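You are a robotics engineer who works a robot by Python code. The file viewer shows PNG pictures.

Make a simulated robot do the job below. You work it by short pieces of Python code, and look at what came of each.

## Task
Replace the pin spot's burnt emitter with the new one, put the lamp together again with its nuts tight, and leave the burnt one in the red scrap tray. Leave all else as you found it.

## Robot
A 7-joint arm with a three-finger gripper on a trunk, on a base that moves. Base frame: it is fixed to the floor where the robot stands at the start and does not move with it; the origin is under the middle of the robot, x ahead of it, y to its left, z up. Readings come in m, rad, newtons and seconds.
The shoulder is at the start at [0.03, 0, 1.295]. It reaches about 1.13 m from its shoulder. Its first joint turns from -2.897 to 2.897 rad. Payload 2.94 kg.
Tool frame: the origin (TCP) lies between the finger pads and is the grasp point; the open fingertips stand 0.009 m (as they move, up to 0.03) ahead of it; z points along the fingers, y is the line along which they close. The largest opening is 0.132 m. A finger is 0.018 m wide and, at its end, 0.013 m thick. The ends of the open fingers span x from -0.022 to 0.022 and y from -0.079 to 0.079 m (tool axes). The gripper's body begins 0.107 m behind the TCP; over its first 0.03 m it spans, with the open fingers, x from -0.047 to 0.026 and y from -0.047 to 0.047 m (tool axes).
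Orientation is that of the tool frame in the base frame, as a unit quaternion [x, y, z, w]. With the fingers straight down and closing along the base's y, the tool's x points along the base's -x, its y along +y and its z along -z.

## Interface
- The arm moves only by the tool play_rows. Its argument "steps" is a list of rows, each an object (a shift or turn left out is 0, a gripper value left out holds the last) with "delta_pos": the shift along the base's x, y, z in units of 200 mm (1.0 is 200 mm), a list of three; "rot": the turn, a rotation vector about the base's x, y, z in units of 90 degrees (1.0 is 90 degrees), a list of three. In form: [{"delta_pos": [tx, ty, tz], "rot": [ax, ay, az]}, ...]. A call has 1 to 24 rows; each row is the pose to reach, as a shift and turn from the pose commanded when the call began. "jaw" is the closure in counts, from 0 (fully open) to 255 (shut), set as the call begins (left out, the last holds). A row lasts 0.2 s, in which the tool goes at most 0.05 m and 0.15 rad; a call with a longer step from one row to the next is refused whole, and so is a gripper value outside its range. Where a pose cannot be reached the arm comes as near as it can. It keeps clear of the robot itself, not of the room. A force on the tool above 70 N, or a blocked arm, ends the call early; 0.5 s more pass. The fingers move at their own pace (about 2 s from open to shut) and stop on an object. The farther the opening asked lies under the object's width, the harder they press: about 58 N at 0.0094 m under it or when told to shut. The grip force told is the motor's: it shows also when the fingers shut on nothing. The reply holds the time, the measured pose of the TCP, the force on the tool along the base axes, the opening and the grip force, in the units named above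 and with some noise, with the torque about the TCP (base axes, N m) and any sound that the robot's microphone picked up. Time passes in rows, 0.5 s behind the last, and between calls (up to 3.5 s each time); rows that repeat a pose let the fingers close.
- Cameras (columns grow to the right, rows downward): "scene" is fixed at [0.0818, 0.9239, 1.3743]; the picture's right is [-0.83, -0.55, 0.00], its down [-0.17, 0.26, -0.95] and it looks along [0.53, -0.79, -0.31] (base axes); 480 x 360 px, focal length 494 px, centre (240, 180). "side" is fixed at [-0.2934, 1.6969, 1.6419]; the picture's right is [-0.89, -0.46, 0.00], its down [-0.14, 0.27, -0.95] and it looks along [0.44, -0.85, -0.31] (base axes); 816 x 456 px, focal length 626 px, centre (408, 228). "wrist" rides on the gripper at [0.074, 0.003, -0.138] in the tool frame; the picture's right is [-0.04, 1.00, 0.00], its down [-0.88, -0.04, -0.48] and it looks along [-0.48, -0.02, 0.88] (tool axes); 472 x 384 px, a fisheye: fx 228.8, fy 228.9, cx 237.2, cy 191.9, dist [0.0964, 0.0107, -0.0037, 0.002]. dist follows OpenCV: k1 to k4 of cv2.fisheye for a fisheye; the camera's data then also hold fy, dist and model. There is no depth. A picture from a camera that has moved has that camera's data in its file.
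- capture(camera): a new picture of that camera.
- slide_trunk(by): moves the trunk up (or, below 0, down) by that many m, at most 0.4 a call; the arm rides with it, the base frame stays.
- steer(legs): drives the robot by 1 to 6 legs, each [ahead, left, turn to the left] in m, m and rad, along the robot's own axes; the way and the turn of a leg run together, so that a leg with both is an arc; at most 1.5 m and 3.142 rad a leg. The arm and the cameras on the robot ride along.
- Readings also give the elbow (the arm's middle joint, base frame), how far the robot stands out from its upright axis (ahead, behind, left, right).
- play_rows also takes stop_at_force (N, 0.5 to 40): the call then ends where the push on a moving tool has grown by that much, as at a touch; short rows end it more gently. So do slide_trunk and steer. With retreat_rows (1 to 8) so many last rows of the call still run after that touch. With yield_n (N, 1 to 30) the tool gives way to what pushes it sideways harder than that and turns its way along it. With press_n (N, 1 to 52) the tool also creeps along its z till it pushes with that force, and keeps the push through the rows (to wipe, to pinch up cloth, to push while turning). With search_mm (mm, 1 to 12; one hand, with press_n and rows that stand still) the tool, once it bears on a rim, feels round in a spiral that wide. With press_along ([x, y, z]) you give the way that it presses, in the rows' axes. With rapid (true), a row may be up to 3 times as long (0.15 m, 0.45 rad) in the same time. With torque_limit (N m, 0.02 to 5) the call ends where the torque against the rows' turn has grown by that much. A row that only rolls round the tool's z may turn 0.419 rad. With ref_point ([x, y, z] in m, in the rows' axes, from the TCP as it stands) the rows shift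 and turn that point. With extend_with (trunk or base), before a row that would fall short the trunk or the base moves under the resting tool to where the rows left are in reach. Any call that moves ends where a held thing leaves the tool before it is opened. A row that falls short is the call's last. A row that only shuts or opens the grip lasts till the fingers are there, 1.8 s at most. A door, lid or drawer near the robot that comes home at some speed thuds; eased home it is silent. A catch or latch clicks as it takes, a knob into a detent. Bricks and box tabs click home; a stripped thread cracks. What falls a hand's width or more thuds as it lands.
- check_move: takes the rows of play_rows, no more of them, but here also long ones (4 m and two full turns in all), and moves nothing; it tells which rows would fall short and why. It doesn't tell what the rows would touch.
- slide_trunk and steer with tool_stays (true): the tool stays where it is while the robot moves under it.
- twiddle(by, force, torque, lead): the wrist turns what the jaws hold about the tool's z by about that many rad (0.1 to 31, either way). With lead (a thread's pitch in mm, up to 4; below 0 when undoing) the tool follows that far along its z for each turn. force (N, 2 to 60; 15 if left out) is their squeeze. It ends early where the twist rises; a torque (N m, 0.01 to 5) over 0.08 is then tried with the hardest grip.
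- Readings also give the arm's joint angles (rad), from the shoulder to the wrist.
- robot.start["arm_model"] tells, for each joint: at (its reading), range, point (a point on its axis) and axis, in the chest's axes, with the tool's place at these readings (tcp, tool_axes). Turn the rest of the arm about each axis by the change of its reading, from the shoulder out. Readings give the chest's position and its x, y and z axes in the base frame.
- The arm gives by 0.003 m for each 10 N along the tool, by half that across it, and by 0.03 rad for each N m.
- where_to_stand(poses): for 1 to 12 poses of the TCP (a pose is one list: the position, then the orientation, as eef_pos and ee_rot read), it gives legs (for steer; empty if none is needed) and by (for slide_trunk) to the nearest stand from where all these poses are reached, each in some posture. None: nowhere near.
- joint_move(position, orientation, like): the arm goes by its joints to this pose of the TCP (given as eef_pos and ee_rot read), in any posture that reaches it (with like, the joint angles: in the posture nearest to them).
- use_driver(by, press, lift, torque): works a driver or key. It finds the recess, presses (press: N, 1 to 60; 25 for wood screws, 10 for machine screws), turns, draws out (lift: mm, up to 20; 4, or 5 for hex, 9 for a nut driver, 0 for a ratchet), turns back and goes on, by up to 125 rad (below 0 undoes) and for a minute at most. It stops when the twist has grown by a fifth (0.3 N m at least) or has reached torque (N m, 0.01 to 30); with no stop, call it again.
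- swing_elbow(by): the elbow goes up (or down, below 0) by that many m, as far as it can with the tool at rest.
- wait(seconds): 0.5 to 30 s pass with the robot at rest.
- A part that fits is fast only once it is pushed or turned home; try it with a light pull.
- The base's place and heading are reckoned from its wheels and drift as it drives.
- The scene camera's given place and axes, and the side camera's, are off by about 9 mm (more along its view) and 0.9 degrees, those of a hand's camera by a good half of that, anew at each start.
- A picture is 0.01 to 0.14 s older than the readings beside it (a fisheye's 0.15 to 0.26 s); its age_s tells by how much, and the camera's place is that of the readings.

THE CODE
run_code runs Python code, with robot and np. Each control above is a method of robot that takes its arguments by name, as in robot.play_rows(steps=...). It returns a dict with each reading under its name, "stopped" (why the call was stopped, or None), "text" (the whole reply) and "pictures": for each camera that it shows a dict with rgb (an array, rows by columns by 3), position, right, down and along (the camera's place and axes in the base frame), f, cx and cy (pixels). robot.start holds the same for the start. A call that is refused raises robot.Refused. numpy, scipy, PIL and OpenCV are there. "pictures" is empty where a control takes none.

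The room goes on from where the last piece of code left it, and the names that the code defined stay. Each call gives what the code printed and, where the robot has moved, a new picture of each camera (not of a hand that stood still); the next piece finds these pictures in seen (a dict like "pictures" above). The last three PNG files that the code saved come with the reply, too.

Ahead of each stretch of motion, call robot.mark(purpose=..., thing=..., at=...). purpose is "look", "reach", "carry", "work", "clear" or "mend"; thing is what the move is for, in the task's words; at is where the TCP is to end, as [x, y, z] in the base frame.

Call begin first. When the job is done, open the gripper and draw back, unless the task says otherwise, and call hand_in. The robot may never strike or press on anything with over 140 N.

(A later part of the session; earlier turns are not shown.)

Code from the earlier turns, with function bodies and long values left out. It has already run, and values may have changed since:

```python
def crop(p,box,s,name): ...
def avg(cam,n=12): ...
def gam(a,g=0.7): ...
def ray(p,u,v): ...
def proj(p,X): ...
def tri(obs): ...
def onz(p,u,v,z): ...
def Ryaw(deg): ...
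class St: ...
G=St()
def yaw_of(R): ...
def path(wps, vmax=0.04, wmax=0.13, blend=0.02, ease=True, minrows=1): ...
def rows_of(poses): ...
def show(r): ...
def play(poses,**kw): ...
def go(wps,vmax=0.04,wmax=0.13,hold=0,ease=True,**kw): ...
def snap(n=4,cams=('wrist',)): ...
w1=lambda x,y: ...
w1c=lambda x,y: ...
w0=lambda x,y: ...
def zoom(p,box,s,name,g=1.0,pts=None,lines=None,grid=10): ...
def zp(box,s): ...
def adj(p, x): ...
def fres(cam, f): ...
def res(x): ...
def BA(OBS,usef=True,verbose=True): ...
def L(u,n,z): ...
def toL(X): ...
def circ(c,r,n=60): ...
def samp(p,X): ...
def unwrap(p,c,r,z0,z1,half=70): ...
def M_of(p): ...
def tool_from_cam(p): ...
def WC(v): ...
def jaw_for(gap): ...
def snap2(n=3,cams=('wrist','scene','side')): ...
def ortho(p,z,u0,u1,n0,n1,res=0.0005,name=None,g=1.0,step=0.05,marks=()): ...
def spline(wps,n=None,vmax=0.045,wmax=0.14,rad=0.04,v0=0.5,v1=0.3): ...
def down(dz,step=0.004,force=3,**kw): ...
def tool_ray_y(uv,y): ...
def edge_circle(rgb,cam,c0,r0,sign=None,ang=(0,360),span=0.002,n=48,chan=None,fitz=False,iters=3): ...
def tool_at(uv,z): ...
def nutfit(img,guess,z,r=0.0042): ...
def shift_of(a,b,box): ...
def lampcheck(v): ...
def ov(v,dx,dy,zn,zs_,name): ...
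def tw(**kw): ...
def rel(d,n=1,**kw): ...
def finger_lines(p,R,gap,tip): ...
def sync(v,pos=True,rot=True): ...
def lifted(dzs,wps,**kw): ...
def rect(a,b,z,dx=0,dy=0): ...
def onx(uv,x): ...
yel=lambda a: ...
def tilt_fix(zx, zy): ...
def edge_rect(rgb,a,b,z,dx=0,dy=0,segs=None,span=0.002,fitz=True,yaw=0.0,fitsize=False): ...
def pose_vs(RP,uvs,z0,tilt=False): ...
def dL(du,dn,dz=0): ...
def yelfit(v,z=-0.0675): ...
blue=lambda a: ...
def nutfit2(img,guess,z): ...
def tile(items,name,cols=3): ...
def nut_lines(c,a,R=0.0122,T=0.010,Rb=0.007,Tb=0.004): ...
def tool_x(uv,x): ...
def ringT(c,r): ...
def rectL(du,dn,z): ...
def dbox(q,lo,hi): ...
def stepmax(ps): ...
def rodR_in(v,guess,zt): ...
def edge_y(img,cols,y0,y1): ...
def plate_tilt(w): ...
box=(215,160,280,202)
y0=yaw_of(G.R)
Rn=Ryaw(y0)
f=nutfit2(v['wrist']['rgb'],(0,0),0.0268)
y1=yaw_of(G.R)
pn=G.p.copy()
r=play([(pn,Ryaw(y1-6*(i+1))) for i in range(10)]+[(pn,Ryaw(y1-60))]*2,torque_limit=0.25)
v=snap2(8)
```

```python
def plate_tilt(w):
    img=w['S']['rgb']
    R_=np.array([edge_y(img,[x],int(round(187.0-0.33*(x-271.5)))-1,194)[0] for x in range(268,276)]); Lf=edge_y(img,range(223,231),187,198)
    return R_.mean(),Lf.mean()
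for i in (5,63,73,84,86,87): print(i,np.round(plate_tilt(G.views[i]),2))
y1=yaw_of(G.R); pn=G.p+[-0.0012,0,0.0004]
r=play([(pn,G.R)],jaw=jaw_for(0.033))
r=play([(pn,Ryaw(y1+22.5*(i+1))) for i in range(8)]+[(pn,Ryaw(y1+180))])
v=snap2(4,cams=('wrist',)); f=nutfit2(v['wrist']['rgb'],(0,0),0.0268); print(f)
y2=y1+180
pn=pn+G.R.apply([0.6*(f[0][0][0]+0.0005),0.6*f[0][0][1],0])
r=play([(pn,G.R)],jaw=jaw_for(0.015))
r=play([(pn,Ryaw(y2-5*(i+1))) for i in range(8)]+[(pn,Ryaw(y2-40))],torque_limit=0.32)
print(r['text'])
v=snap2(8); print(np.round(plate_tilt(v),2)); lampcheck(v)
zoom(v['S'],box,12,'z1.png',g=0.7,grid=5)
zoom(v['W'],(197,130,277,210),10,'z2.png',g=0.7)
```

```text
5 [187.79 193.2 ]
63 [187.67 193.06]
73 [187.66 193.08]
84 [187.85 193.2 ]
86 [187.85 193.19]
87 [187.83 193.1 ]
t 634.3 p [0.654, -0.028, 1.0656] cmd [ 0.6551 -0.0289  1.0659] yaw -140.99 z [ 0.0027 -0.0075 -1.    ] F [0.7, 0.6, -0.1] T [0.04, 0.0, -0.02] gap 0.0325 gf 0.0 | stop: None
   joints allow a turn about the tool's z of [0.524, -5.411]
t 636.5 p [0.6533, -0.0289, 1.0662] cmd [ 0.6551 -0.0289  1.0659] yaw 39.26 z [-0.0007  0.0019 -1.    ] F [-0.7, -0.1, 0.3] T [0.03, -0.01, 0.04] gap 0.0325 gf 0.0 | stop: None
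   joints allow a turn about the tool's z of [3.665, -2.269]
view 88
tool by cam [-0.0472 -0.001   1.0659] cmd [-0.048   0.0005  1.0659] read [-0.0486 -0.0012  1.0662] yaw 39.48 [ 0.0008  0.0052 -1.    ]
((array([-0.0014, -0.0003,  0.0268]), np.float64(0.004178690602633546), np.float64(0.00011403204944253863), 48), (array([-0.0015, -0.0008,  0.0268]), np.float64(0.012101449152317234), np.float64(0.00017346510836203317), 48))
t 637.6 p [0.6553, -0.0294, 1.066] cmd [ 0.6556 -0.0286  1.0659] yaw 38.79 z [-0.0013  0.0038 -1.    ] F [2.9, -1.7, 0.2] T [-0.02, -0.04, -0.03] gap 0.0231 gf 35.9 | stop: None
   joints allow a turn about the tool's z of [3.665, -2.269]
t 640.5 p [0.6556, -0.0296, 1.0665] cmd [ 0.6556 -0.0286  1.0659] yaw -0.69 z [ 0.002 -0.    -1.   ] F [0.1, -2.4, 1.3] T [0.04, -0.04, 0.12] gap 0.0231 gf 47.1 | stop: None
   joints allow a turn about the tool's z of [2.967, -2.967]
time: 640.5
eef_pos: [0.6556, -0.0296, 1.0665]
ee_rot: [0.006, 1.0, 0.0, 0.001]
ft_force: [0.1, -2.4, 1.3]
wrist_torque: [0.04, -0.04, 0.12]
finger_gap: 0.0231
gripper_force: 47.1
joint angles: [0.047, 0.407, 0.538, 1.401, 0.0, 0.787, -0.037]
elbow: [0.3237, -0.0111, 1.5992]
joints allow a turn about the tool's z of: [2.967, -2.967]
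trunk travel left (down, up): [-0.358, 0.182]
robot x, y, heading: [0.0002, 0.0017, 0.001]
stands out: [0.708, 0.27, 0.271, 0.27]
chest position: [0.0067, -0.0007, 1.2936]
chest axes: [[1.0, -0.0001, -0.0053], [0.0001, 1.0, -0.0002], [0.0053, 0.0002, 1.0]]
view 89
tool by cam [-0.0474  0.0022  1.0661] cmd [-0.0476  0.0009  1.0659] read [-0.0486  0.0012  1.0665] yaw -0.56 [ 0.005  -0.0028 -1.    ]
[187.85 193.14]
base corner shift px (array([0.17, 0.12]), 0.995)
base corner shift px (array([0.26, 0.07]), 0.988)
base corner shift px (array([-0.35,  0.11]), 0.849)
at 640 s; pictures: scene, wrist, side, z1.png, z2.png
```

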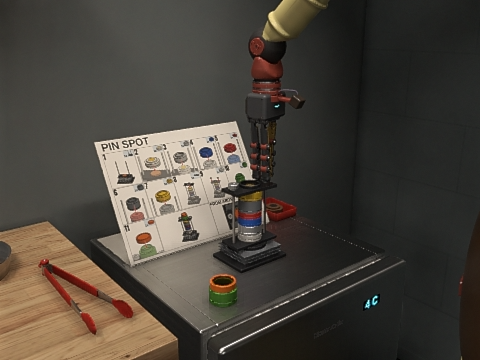

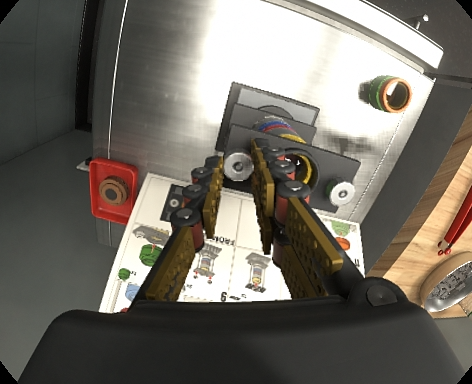

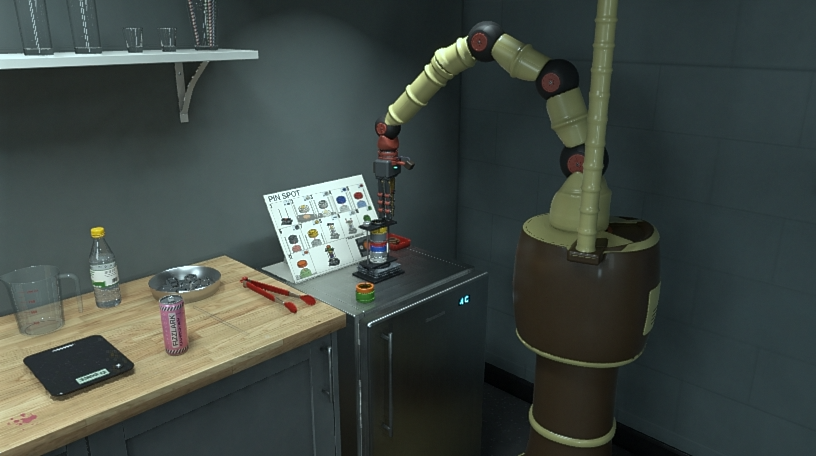

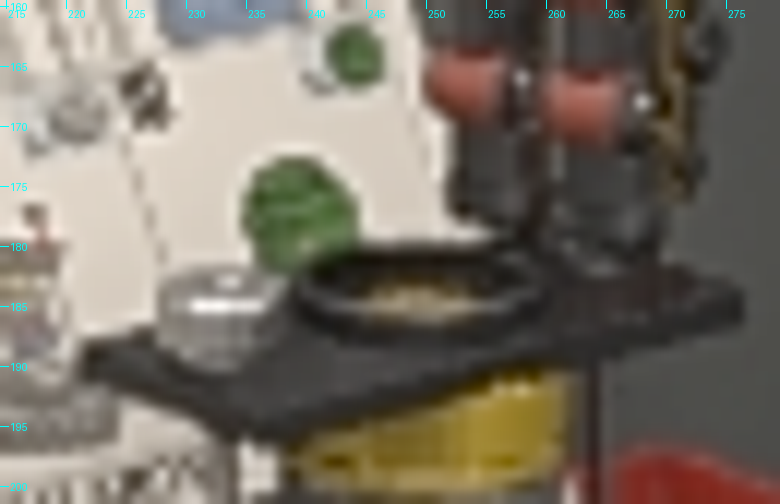

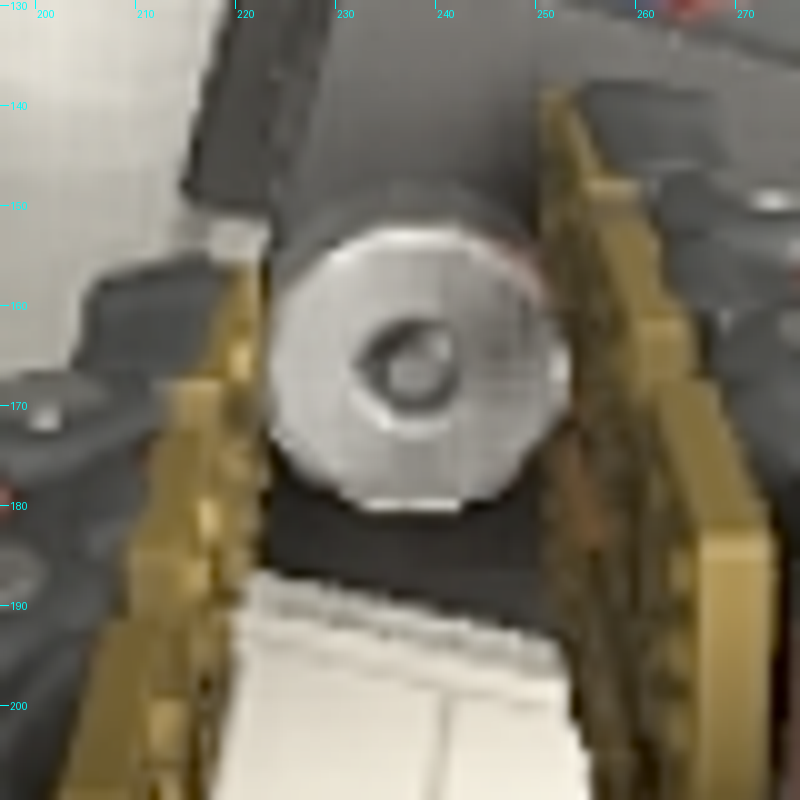

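```python
y1=yaw_of(G.R); pn=G.p.copy()
r=play([(pn,Ryaw(y1-6*(i+1))) for i in range(10)],torque_limit=0.22)
print(r['text'])
v=snap2(8); print(np.round(plate_tilt(v),2)); lampcheck(v)
zoom(v['S'],box,12,'z1.png',g=0.7,grid=5)
zoom(v['W'],(197,130,277,210),10,'z2.png',g=0.7)
c=robot.capture(camera='wrist'); print({k:x for k,x in c.items() if k not in ('pictures',)})
```

```text
t 643.6 p [0.6533, -0.0282, 1.0645] cmd [ 0.6533 -0.0282  1.0645] yaw -50.16 z [-0.0035 -0.0028 -1.    ] F [-1.9, -0.3, 2.6] T [0.0, 0.07, -0.07] gap 0.0229 gf 47.4 | stop: stopped in row 10: the torque grew by the amount asked; the commanded pose is now the measured one
   joints allow a turn about the tool's z of [2.094, -3.84]
   stopped in row 10 the torque grew by the amount asked; the commanded pose is now the measured one
time: 643.6
eef_pos: [0.6533, -0.0282, 1.0645]
ee_rot: [0.424, 0.906, -0.002, -0.001]
ft_force: [-1.9, -0.3, 2.6]
wrist_torque: [0.0, 0.07, -0.07]
finger_gap: 0.0229
gripper_force: 47.4
joint angles: [0.045, 0.41, 0.536, 1.4, 0.0, 0.794, 0.829]
elbow: [0.3265, -0.0116, 1.595]
joints allow a turn about the tool's z of: [2.094, -3.84]
trunk travel left (down, up): [-0.358, 0.182]
robot x, y, heading: [0.0002, 0.0017, 0.001]
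stands out: [0.708, 0.27, 0.272, 0.27]
chest position: [0.0066, 0.0003, 1.292]
chest axes: [[1.0, -0.0001, -0.0048], [0.0001, 1.0, -0.0008], [0.0048, 0.0007, 1.0]]
stopped in row 10: the torque grew by the amount asked; the commanded pose is now the measured one
view 90
tool by cam [-0.0465 -0.0008  1.065 ] cmd [-0.0479 -0.0014  1.0645] read [-0.0479 -0.0014  1.0645] yaw -50.06 [-0.0033 -0.0024 -1.    ]
[187.84 193.11]
base corner shift px (array([0.16, 0.12]), 0.995)
base corner shift px (array([0.21, 0.04]), 0.988)
base corner shift px (array([-0.36,  0.08]), 0.855)
{'stopped': None, 'text': 'taken', 'taken': ''}
at 644 s; pictures: scene, wrist, side, z1.png, z2.png
```

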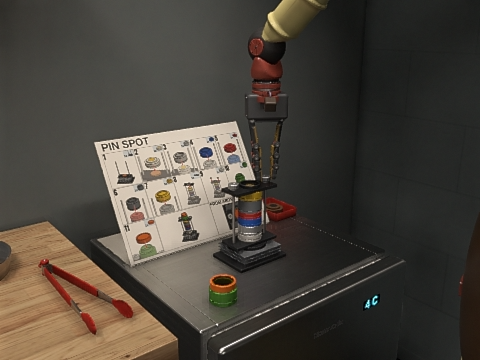

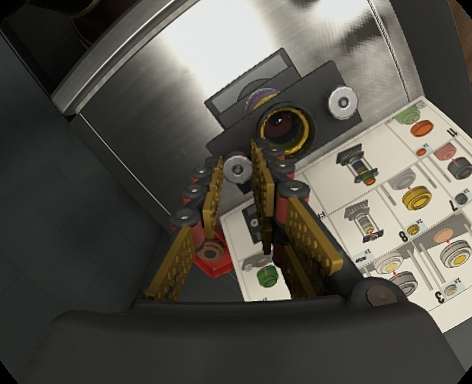

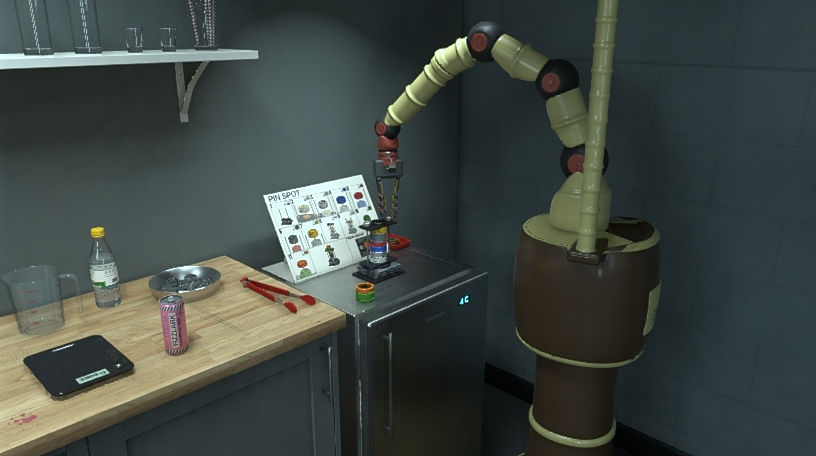

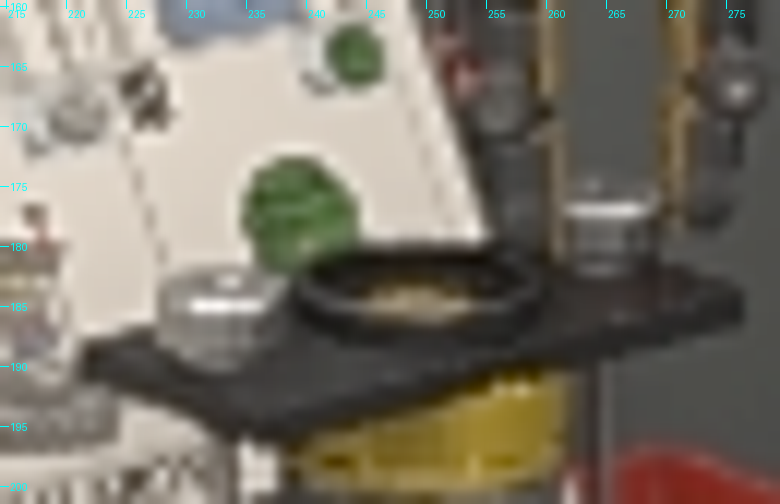

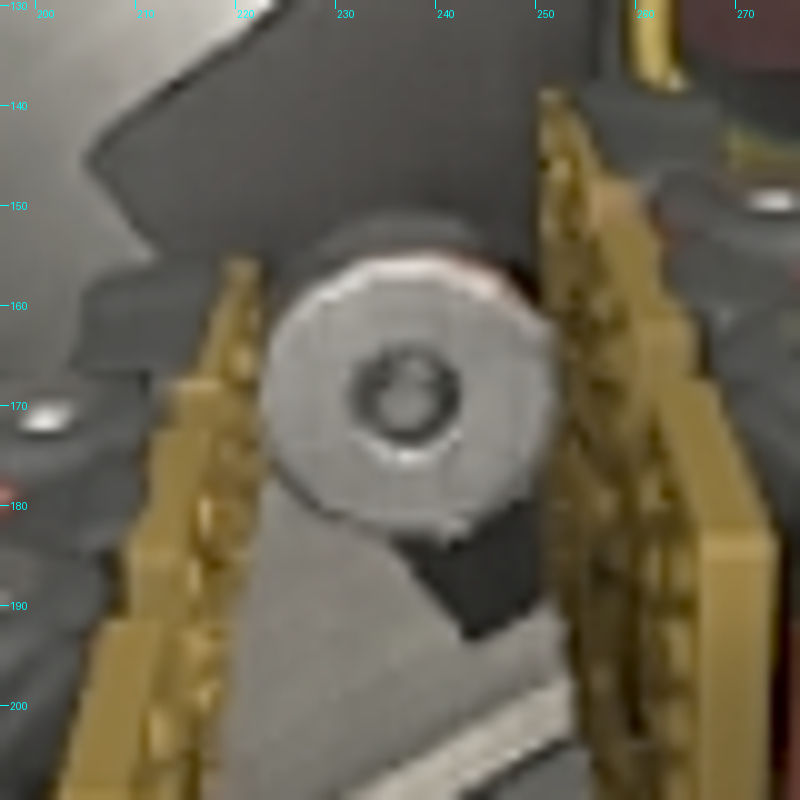

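```python
sync(v)
y1=yaw_of(G.R)
r=play([(G.p+[0,0,0.0007],Ryaw(y1))],jaw=jaw_for(0.032))
pn=G.p+G.R.apply([-0.0015,0,0])
pa=pn.copy(); pa[2]=1.0655; pb=pn.copy(); pb[2]=1.063; pc=pn.copy(); pc[2]=1.0605
r=play([(pa,Ryaw(-65)),(pa,Ryaw(-80)),(pb,Ryaw(-80)),(pc,Ryaw(-80)),(pc,Ryaw(-80))],stop_at_force=4)
v=snap2(4); f=nutfit2(v['wrist']['rgb'],(0,0),0.0222); print(f)
zoom(v['W'],(177,90,297,210),8,'z2.png',g=0.7)
```

```text
t 644.4 p [0.6551, -0.0287, 1.066] cmd [ 0.6538 -0.0276  1.0654] yaw -50.05 z [ 0.0025  0.0054 -1.    ] F [-0.1, 0.2, -0.6] T [0.0, 0.01, -0.03] gap 0.0321 gf 0.0 | stop: None
   joints allow a turn about the tool's z of [2.094, -3.84]
t 645.9 p [0.6561, -0.0297, 1.0645] cmd [ 0.6561 -0.0297  1.0645] yaw -80.02 z [ 0.0054  0.0033 -1.    ] F [0.3, 0.8, 0.9] T [0.02, -0.05, 0.0] gap 0.0321 gf 0.1 | stop: stopped in row 5: the force on the tool changed by as much as was asked; the commanded pose now lies on the row's line, as far along as the tool got
   joints allow a turn about the tool's z of [1.571, -4.363]
   stopped in row 5 the force on the tool changed by as much as was asked; the commanded pose now lies on the row's line, as far along as the tool got
view 91
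tool by cam [-0.0482  0.0029  1.0663] cmd [-0.0485  0.0017  1.0645] read [-0.0485  0.0017  1.0645] yaw -79.94 [ 0.0017 -0.0012 -1.    ]
((array([ 0.0021, -0.0017,  0.0222]), np.float64(0.004119961574454535), np.float64(3.434203670294941e-05), 48), (array([ 0.0016, -0.0015,  0.0222]), np.float64(0.010932706802531703), np.float64(9.320920828001511e-05), 48))
at 646 s; pictures: scene, wrist, side, z2.png
```

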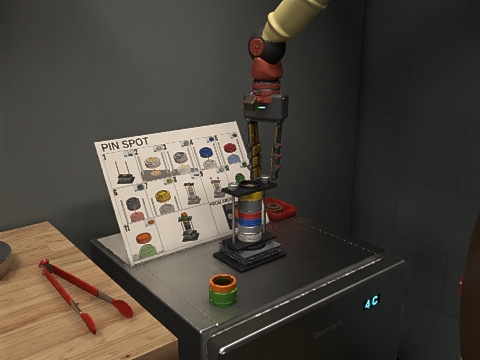

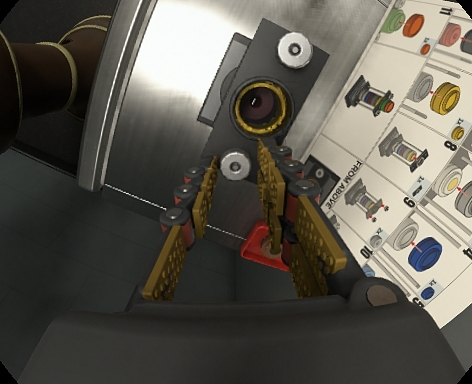

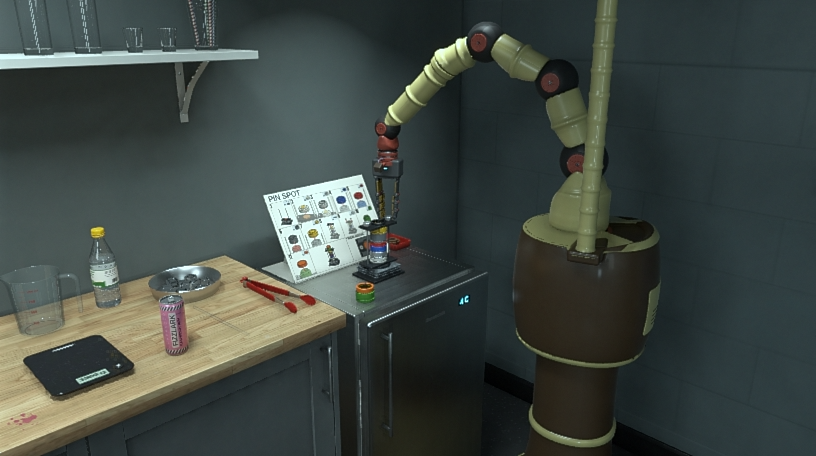

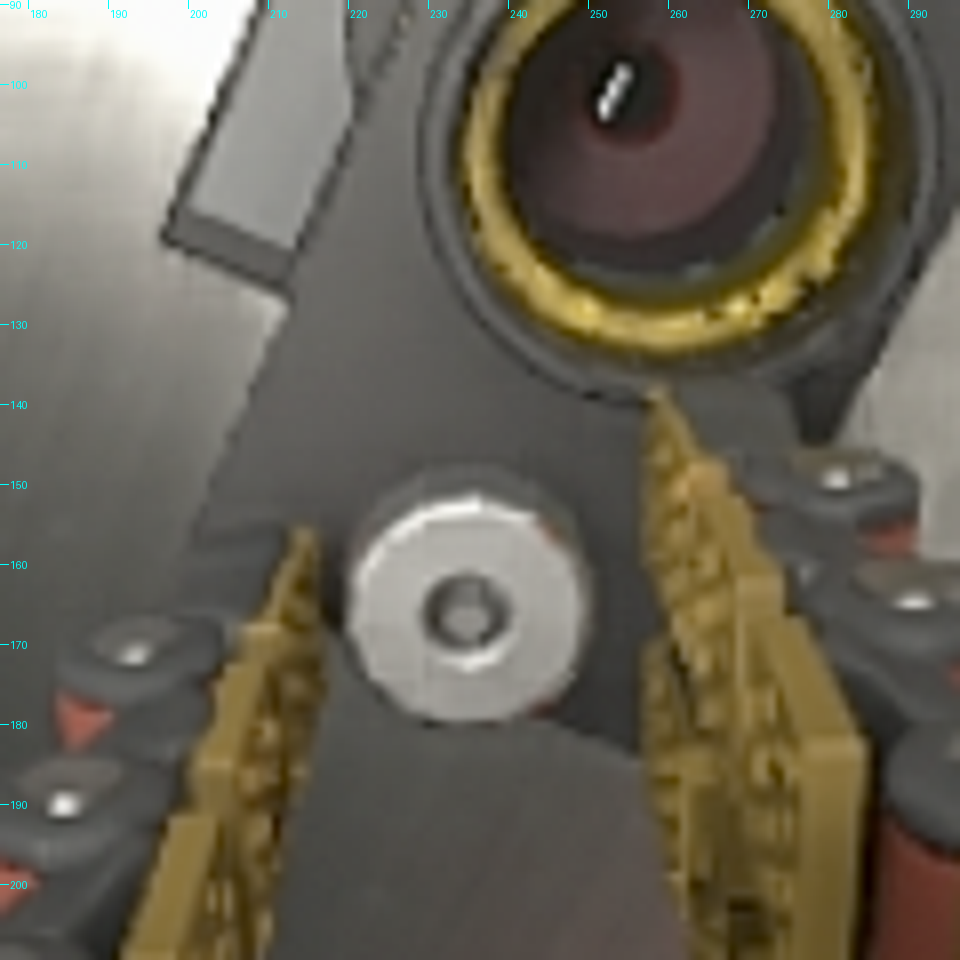

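```python
pn=G.p+G.R.apply([0.0002,-0.0012,0])
pa=pn.copy(); pa[2]=1.0658; pb=pn.copy(); pb[2]=1.063; pc=pn.copy(); pc[2]=1.0605
r=play([(pa,Ryaw(-88)),(pa,Ryaw(-104)),(pb,Ryaw(-104)),(pc,Ryaw(-104)),(pc,Ryaw(-104))],stop_at_force=4)
v=snap2(4); f=nutfit2(v['wrist']['rgb'],(0,0),0.0222); print(f)
zoom(v['W'],(177,90,297,210),8,'z2.png',g=0.7)
```

```text
t 647.2 p [0.6561, -0.0302, 1.0601] cmd [ 0.6549 -0.0297  1.0605] yaw -103.97 z [-0.0075 -0.0034 -1.    ] F [0.0, 0.3, 0.4] T [0.0, -0.02, -0.02] gap 0.0321 gf 0.0 | stop: None
   joints allow a turn about the tool's z of [1.222, -4.712]
view 92
tool by cam [-0.0476  0.0018  1.0602] cmd [-0.0489  0.0005  1.0605] read [-0.049   0.0018  1.0601] yaw -103.78 [-0.0087 -0.0044 -1.    ]
((array([-0.0004, -0.0019,  0.0222]), np.float64(0.004394402021439019), np.float64(8.927700244928602e-05), 48), (array([-0.0001, -0.0016,  0.0222]), np.float64(0.011598627580743776), np.float64(6.736216583224687e-05), 48))
at 647 s; pictures: scene, wrist, side, z2.png
```

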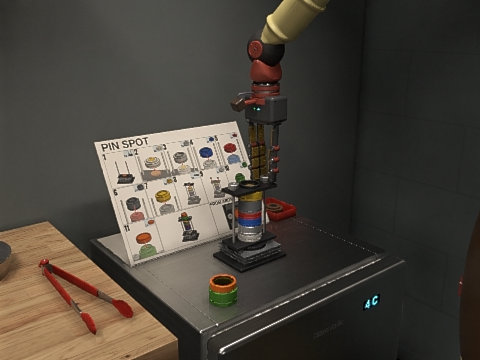

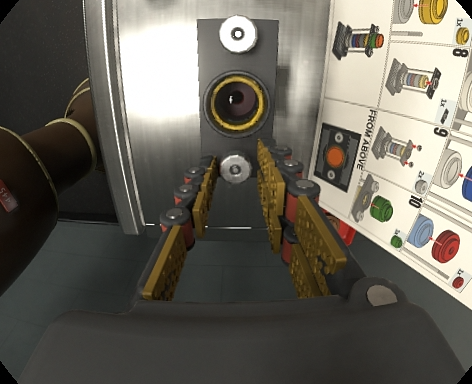

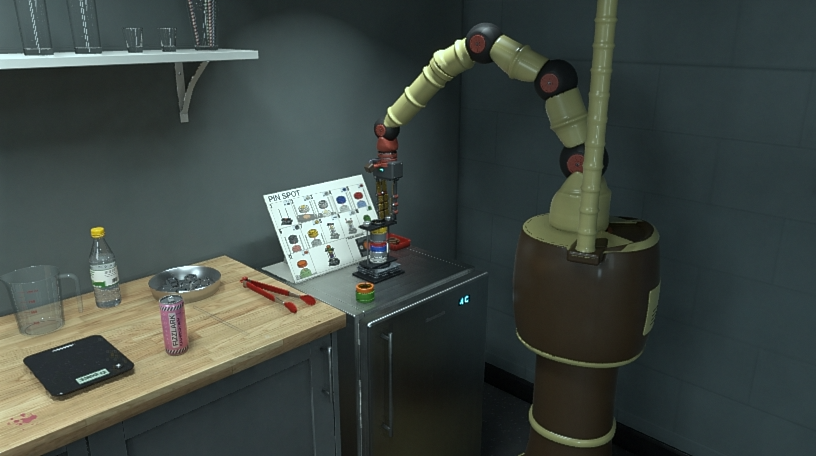

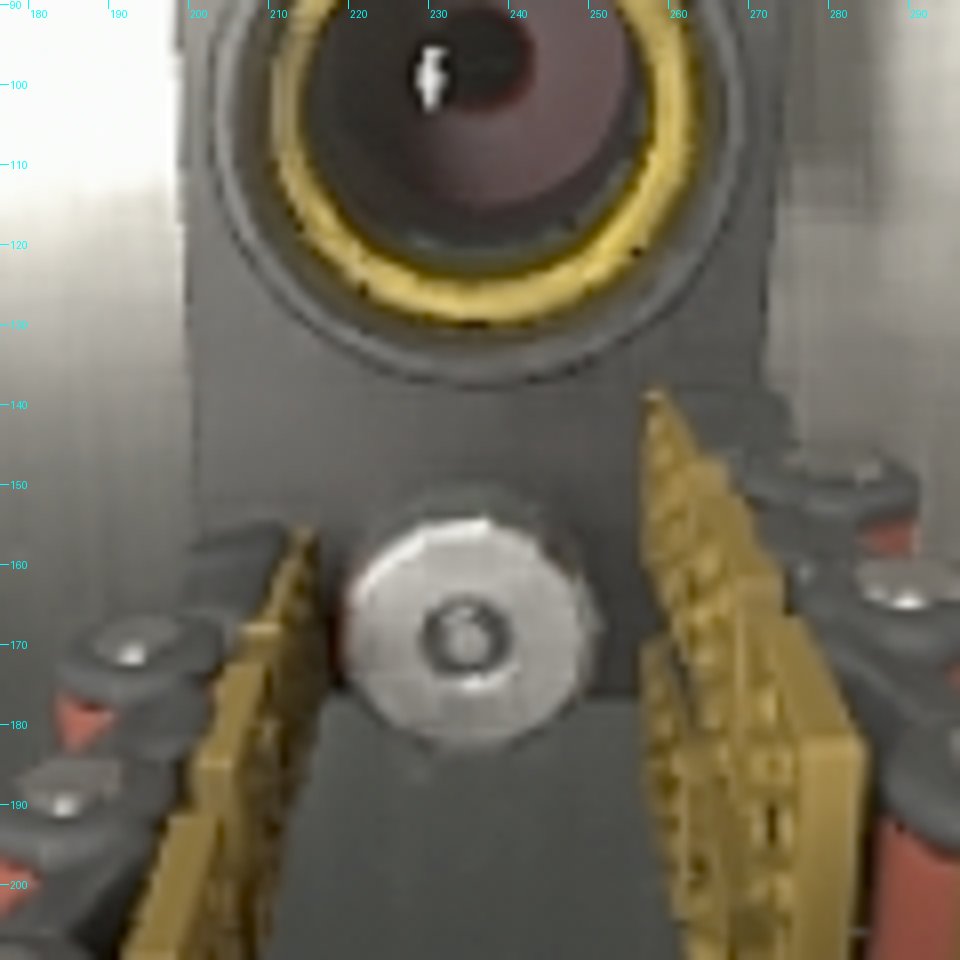

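```python
pn=G.p+G.R.apply([0.0,-0.0012,0])
r=play([(pn,G.R)],jaw=jaw_for(0.014))
y1=yaw_of(G.R)
r=play([(pn,Ryaw(y1-3*(i+1))) for i in range(8)],torque_limit=0.35)
v=snap2(8); print(np.round(plate_tilt(v),2)); lampcheck(v)
print(nutfit2(v['wrist']['rgb'],(0,0),0.0222))
zoom(v['W'],(197,130,277,210),10,'z2.png',g=0.7)
```

```text
t 648.0 p [0.6552, -0.0297, 1.0597] cmd [ 0.6537 -0.0294  1.0605] yaw -103.90 z [ 0.0003  0.0028 -1.    ] F [1.2, 0.1, -0.8] T [0.0, -0.02, -0.04] gap 0.0231 gf 20.3 | stop: None
   joints allow a turn about the tool's z of [1.222, -4.712]
t 650.7 p [0.654, -0.0283, 1.0604] cmd [ 0.6537 -0.0294  1.0605] yaw -127.28 z [-0.0027  0.0009 -1.    ] F [0.3, 2.2, 0.1] T [0.07, -0.02, 0.27] gap 0.0231 gf 46.7 | stop: None
   joints allow a turn about the tool's z of [0.698, -5.061]
view 93
tool by cam [-0.0454  0.0007  1.0601] cmd [-0.049  -0.0007  1.0605] read [-0.0478 -0.0007  1.0604] yaw -127.29 [-0.0025  0.0011 -1.    ]
[187.85 193.1 ]
base corner shift px (array([0.17, 0.12]), 0.994)
base corner shift px (array([0.22, 0.02]), 0.988)
base corner shift px (array([-0.28,  0.07]), 0.858)
((array([-0.0012,  0.0004,  0.0222]), np.float64(0.004278623784317921), np.float64(0.00016955428525049438), 48), (array([-0.0018,  0.0007,  0.0222]), np.float64(0.010911182410365462), np.float64(0.00022964469324267354), 48))
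at 651 s; pictures: scene, wrist, side, z2.png
```

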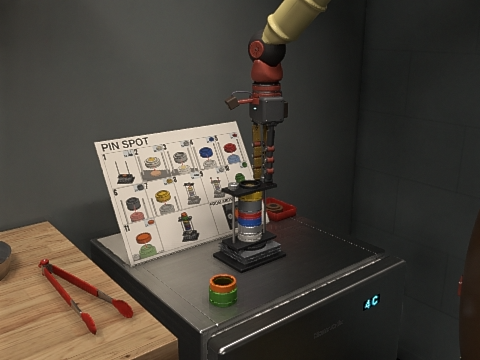

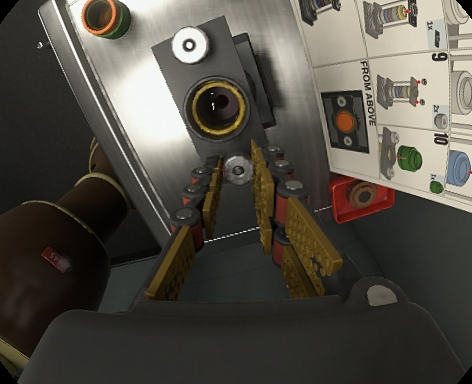

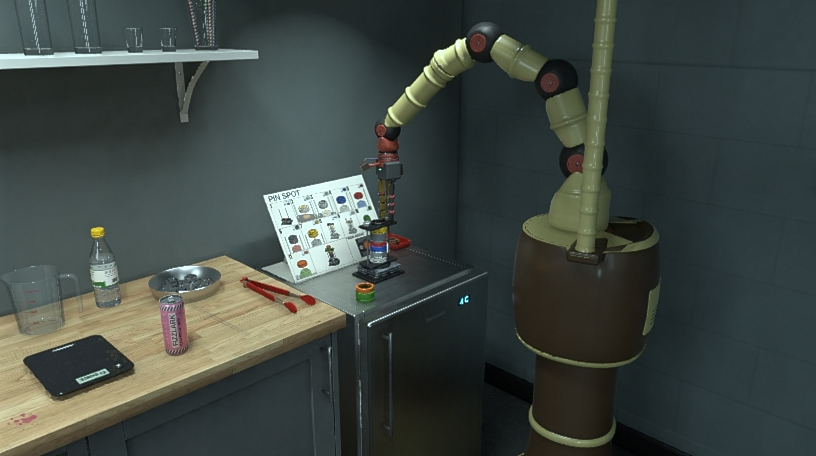

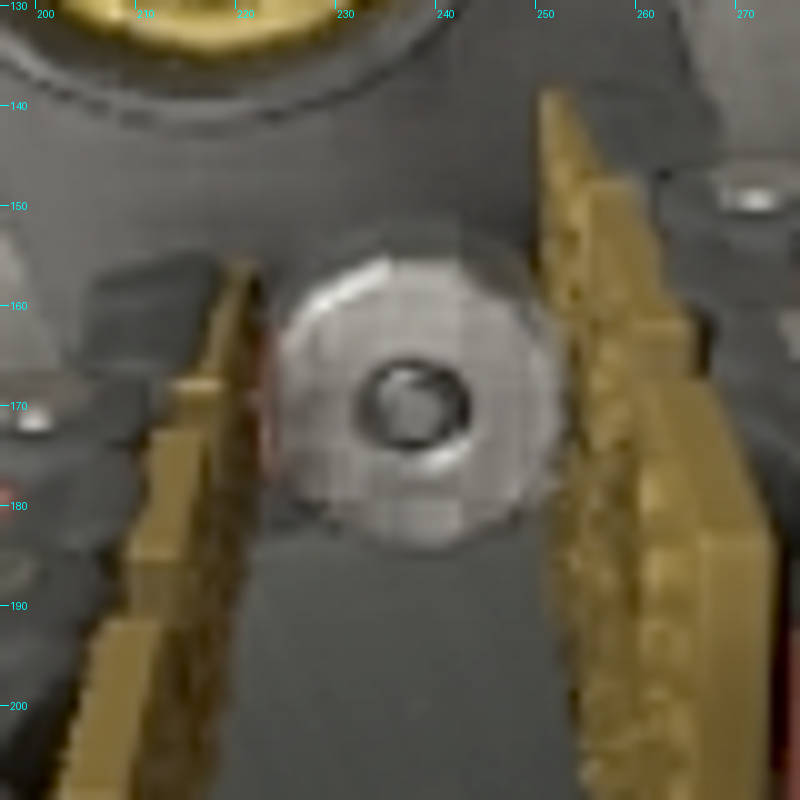

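```python
y1=yaw_of(G.R); pn=G.p+[0,0.0003,0]
r=play([(pn,Ryaw(y1-3*(i+1))) for i in range(7)],torque_limit=0.16)
print(r['text'])
v=snap2(8); print(np.round(plate_tilt(v),2)); lampcheck(v)
print(nutfit2(v['wrist']['rgb'],(0,0),0.0222))
zoom(v['W'],(197,130,277,210),10,'z2.png',g=0.7)
```

```text
t 652.5 p [0.6551, -0.0281, 1.0608] cmd [ 0.6551 -0.0281  1.0608] yaw -139.29 z [ 0.0037  0.0014 -1.    ] F [1.9, 1.5, -1.0] T [0.02, -0.05, -0.06] gap 0.0229 gf 57.2 | stop: stopped in row 5: the torque grew by the amount asked; the commanded pose is now the measured one
   joints allow a turn about the tool's z of [0.524, -5.236]
   stopped in row 5 the torque grew by the amount asked; the commanded pose is now the measured one
time: 652.5
eef_pos: [0.6551, -0.0281, 1.0608]
ee_rot: [0.938, 0.348, 0.002, 0.0]
ft_force: [1.9, 1.5, -1.0]
wrist_torque: [0.02, -0.05, -0.06]
finger_gap: 0.0229
gripper_force: 57.2
joint angles: [0.049, 0.412, 0.541, 1.401, 0.003, 0.778, 2.381]
elbow: [0.3271, -0.0111, 1.5956]
joints allow a turn about the tool's z of: [0.524, -5.236]
trunk travel left (down, up): [-0.358, 0.182]
robot x, y, heading: [0.0002, 0.0017, 0.001]
stands out: [0.737, 0.27, 0.272, 0.27]
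chest position: [0.0077, 0.0006, 1.2931]
chest axes: [[1.0, -0.0001, -0.0059], [0.0001, 1.0, -0.0009], [0.0059, 0.0009, 1.0]]
stopped in row 5: the torque grew by the amount asked; the commanded pose is now the measured one
view 94
tool by cam [-0.0446  0.0004  1.0606] cmd [-0.0473  0.0003  1.0608] read [-0.0473  0.0003  1.0608] yaw -139.17 [-0.0008  0.0011 -1.    ]
[187.86 193.09]
base corner shift px (array([0.17, 0.13]), 0.995)
base corner shift px (array([0.24, 0.03]), 0.989)
base corner shift px (array([-0.14, -0.01]), 0.887)
((array([-0.002 , -0.    ,  0.0222]), np.float64(0.004244416684554699), np.float64(0.00012508947620014886), 48), (array([-0.0025, -0.0001,  0.0222]), np.float64(0.011062160006524565), np.float64(0.00018808829850648547), 48))
at 653 s; pictures: scene, wrist, side, z2.png
```

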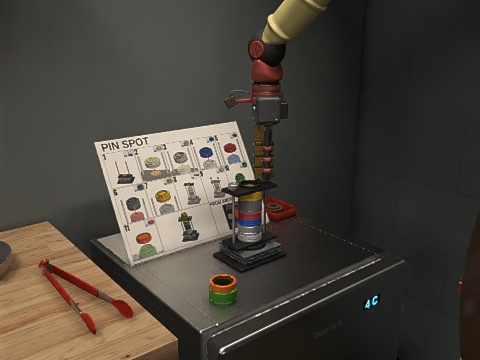

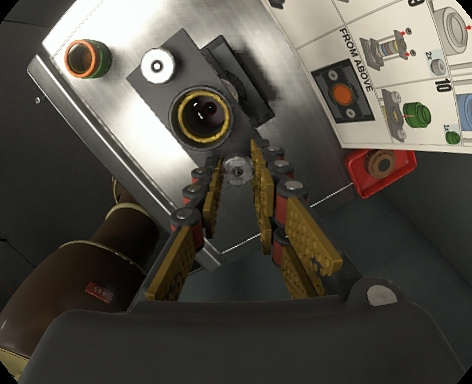

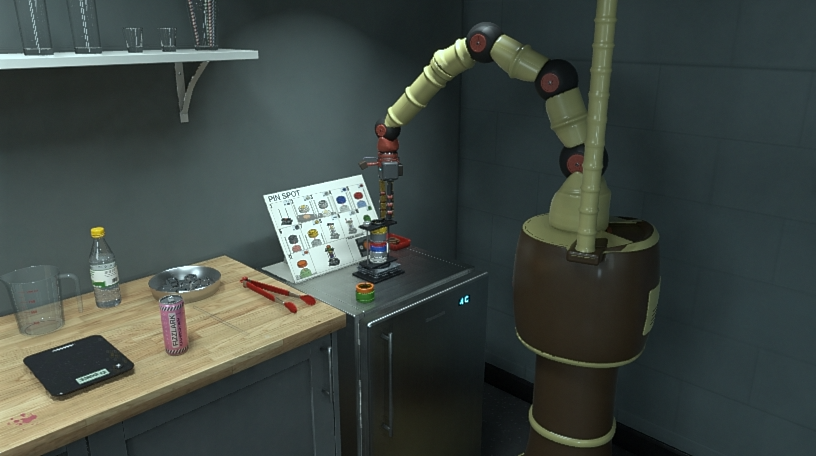

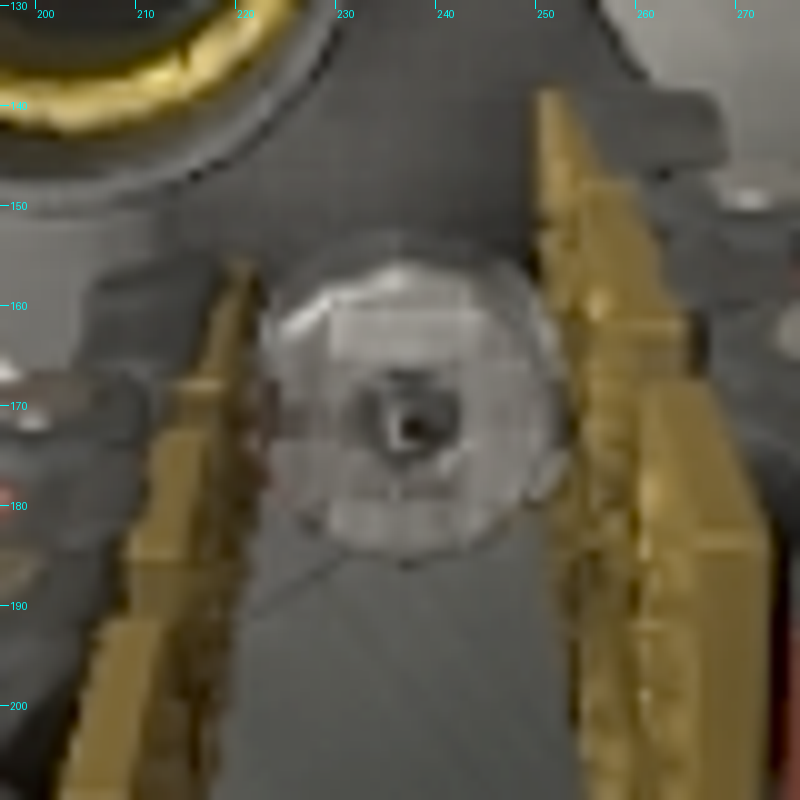

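```python
robot.mark(purpose="reach",thing="left nut",at=list(L(0.0472,0.0005,1.0605)))
sync(v)
r=play([(G.p,Ryaw(yaw_of(G.R)))],jaw=jaw_for(0.034))
Rn=Ryaw(-69)
pl=toL(G.p)
wps=[(L(pl[0],pl[1],1.090),G.R),(L(0.0472,0.0005,1.095),Rn),(L(0.0472,0.0005,1.0675),Rn)]
ps=spline(wps,vmax=0.025,wmax=0.125,rad=0.012,v0=0.4,v1=0.25); print(len(ps),stepmax(ps),[toL(p).round(3).tolist() for p,R in ps])
r=play(ps+[ps[-1]]*2)
v=snap2(6); print(np.round(plate_tilt(v),2))
print(nutfit2(v['wrist']['rgb'],(0,0),0.0292))
zoom(v['S'],box,12,'z1.png',g=0.7,grid=5)
zoom(v['W'],(177,130,297,250),8,'z2.png',g=0.7)
```

```text
t 653.5 p [0.6557, -0.0288, 1.0613] cmd [ 0.6556 -0.0268  1.0607] yaw -138.78 z [ 0.0019  0.0007 -1.    ] F [0.1, -0.1, 0.5] T [0.06, 0.04, 0.0] gap 0.0333 gf 0.5 | stop: None
   joints allow a turn about the tool's z of [0.524, -5.236]
14 (np.float64(0.01935915569117962), 0.12469307927579552) [[-0.046, 0.0, 1.071], [-0.04, 0.0, 1.089], [-0.035, 0.0, 1.091], [-0.025, 0.0, 1.091], [-0.016, 0.0, 1.092], [-0.006, 0.0, 1.092], [0.003, 0.0, 1.093], [0.012, 0.0, 1.093], [0.022, 0.0, 1.094], [0.031, 0.0, 1.094], [0.039, 0.0, 1.094], [0.047, 0.0, 1.088], [0.047, 0.0, 1.074], [0.047, 0.0, 1.068]]
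t 656.7 p [0.6827, 0.0605, 1.0686] cmd [0.6837 0.062  1.0675] yaw -68.49 z [-0.0028 -0.0005 -1.    ] F [0.0, -1.1, -1.1] T [-0.04, -0.02, 0.02] gap 0.0333 gf 0.2 | stop: None
   mean force [0.59, -0.05, -0.11]
   joints allow a turn about the tool's z of [1.571, -4.189]
view 95
tool by cam [0.0495 0.0002 1.0681] cmd [0.0472 0.0005 1.0675] read [0.0455 0.     1.0686] yaw -68.39 [-0.0047 -0.0041 -1.    ]
[187.82 193.  ]
((array([-0.0009, -0.0014,  0.0292]), np.float64(0.004240827102412513), np.float64(9.437999248693976e-05), 48), (array([-0.0012, -0.0008,  0.0292]), np.float64(0.011977830852156614), np.float64(0.0001949112159669959), 48))
at 657 s; pictures: scene, wrist, side, z1.png, z2.png
```

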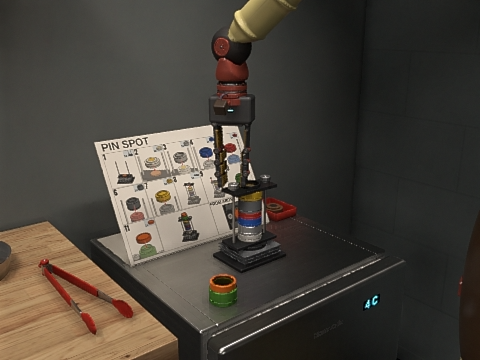

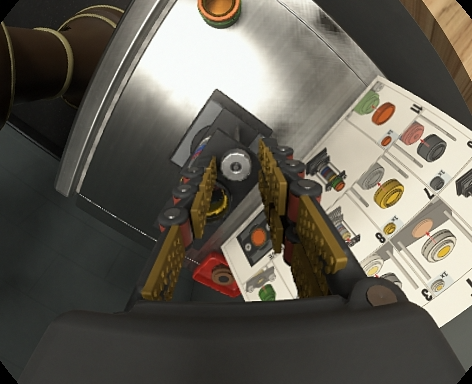

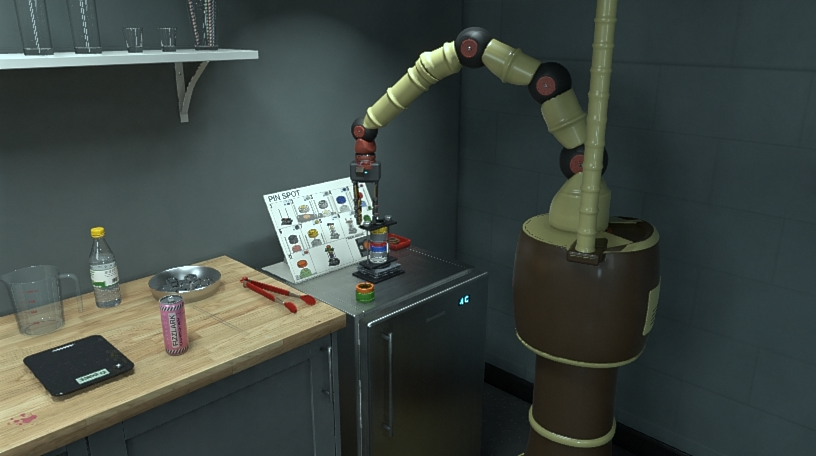

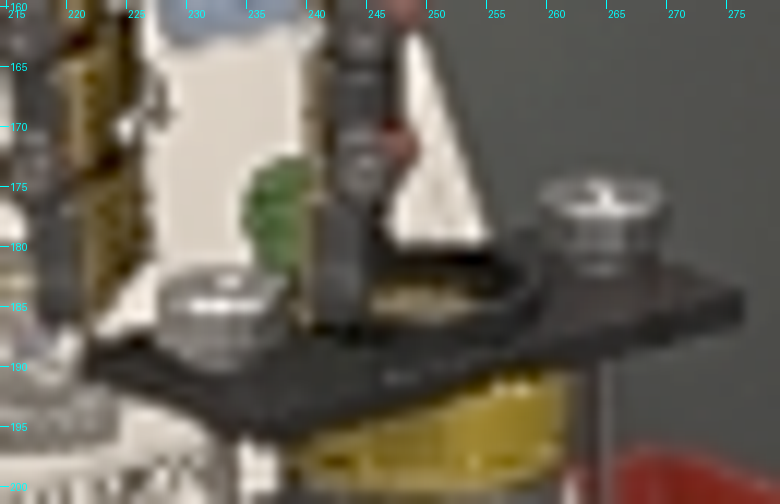

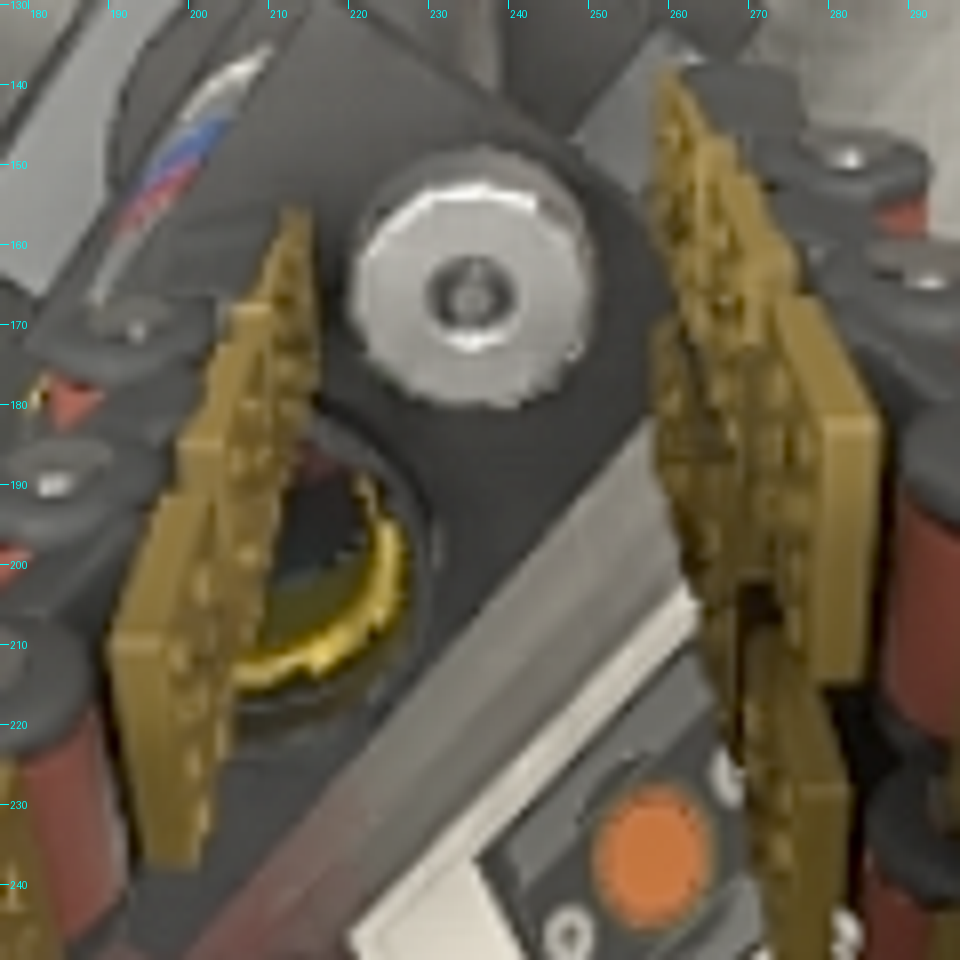

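```python
robot.mark(purpose="work",thing="left nut",at=list(L(0.0472,0.0005,1.0605)))
pn=G.p+G.R.apply([-0.0002,-0.0009,0]); R0=G.R
r=play([(np.r_[pn[:2],z],R0) for z in (1.065,1.0625,1.0605)],stop_at_force=4)
if r['stopped'] is None:
    v=snap2(3,cams=('wrist',)); f=nutfit2(v['wrist']['rgb'],(0,0),0.0222); print(f)
    pn=G.p+R0.apply([0.5*(f[0][0][0]+0.0005),0.5*f[0][0][1],0])
    r=play([(pn,R0)],jaw=jaw_for(0.014))
    y1=yaw_of(G.R)
    r=play([(pn,Ryaw(y1-4*(i+1))) for i in range(12)],torque_limit=0.36)
v=snap2(8); print(np.round(plate_tilt(v),2)); lampcheck(v)
print(nutfit2(v['wrist']['rgb'],(0,0),0.0222))
zoom(v['W'],(197,130,277,210),10,'z2.png',g=0.7)
```

```text
t 657.7 p [0.6834, 0.0621, 1.0623] cmd [0.6829 0.0614 1.0605] yaw -68.49 z [-0.0056 -0.0011 -1.    ] F [0.4, 0.0, -0.4] T [0.01, 0.03, 0.03] gap 0.0333 gf 0.1 | stop: None
   joints allow a turn about the tool's z of [1.571, -4.189]
view 96
tool by cam [ 0.049  -0.0004  1.0615] cmd [ 0.0465 -0.0001  1.0605] read [0.0473 0.0002 1.0623] yaw -68.49 [-0.0051 -0.0034 -1.    ]
((array([-0.0001, -0.0003,  0.0222]), np.float64(0.004194071497203303), np.float64(0.00012112565301364156), 48), (array([-0.0001, -0.0003,  0.0222]), np.float64(0.011472443831979684), np.float64(0.00011123695882455689), 48))
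t 658.9 p [0.6829, 0.0607, 1.0609] cmd [0.6827 0.0616 1.0605] yaw -68.49 z [-0.0039 -0.0022 -1.    ] F [-1.6, -0.3, -0.8] T [0.02, 0.02, 0.04] gap 0.0232 gf 46.8 | stop: None
   joints allow a turn about the tool's z of [1.571, -4.189]
t 661.7 p [0.6833, 0.0609, 1.0608] cmd [0.6827 0.0616 1.0605] yaw -116.40 z [-0.0011  0.0017 -1.    ] F [-1.8, 6.0, 0.1] T [0.17, 0.06, 0.18] gap 0.0232 gf 46.7 | stop: None
   joints allow a turn about the tool's z of [0.873, -5.061]
view 97
tool by cam [0.048  0.0001 1.0614] cmd [ 0.0466 -0.0003  1.0605] read [0.0461 0.0005 1.0608] yaw -116.31 [-0.0021 -0.0005 -1.    ]
[187.81 193.13]
base corner shift px (array([0.18, 0.15]), 0.996)
base corner shift px (array([0.24, 0.06]), 0.989)
base corner shift px (array([-0.62,  0.27]), 0.835)
((array([-0.0016,  0.    ,  0.0222]), np.float64(0.0043439219458393415), np.float64(0.0001249753852355334), 48), (array([-0.002 ,  0.0001,  0.0222]), np.float64(0.01146505797965137), np.float64(0.00011300759238136187), 48))
at 662 s; pictures: scene, wrist, side, z2.png
```

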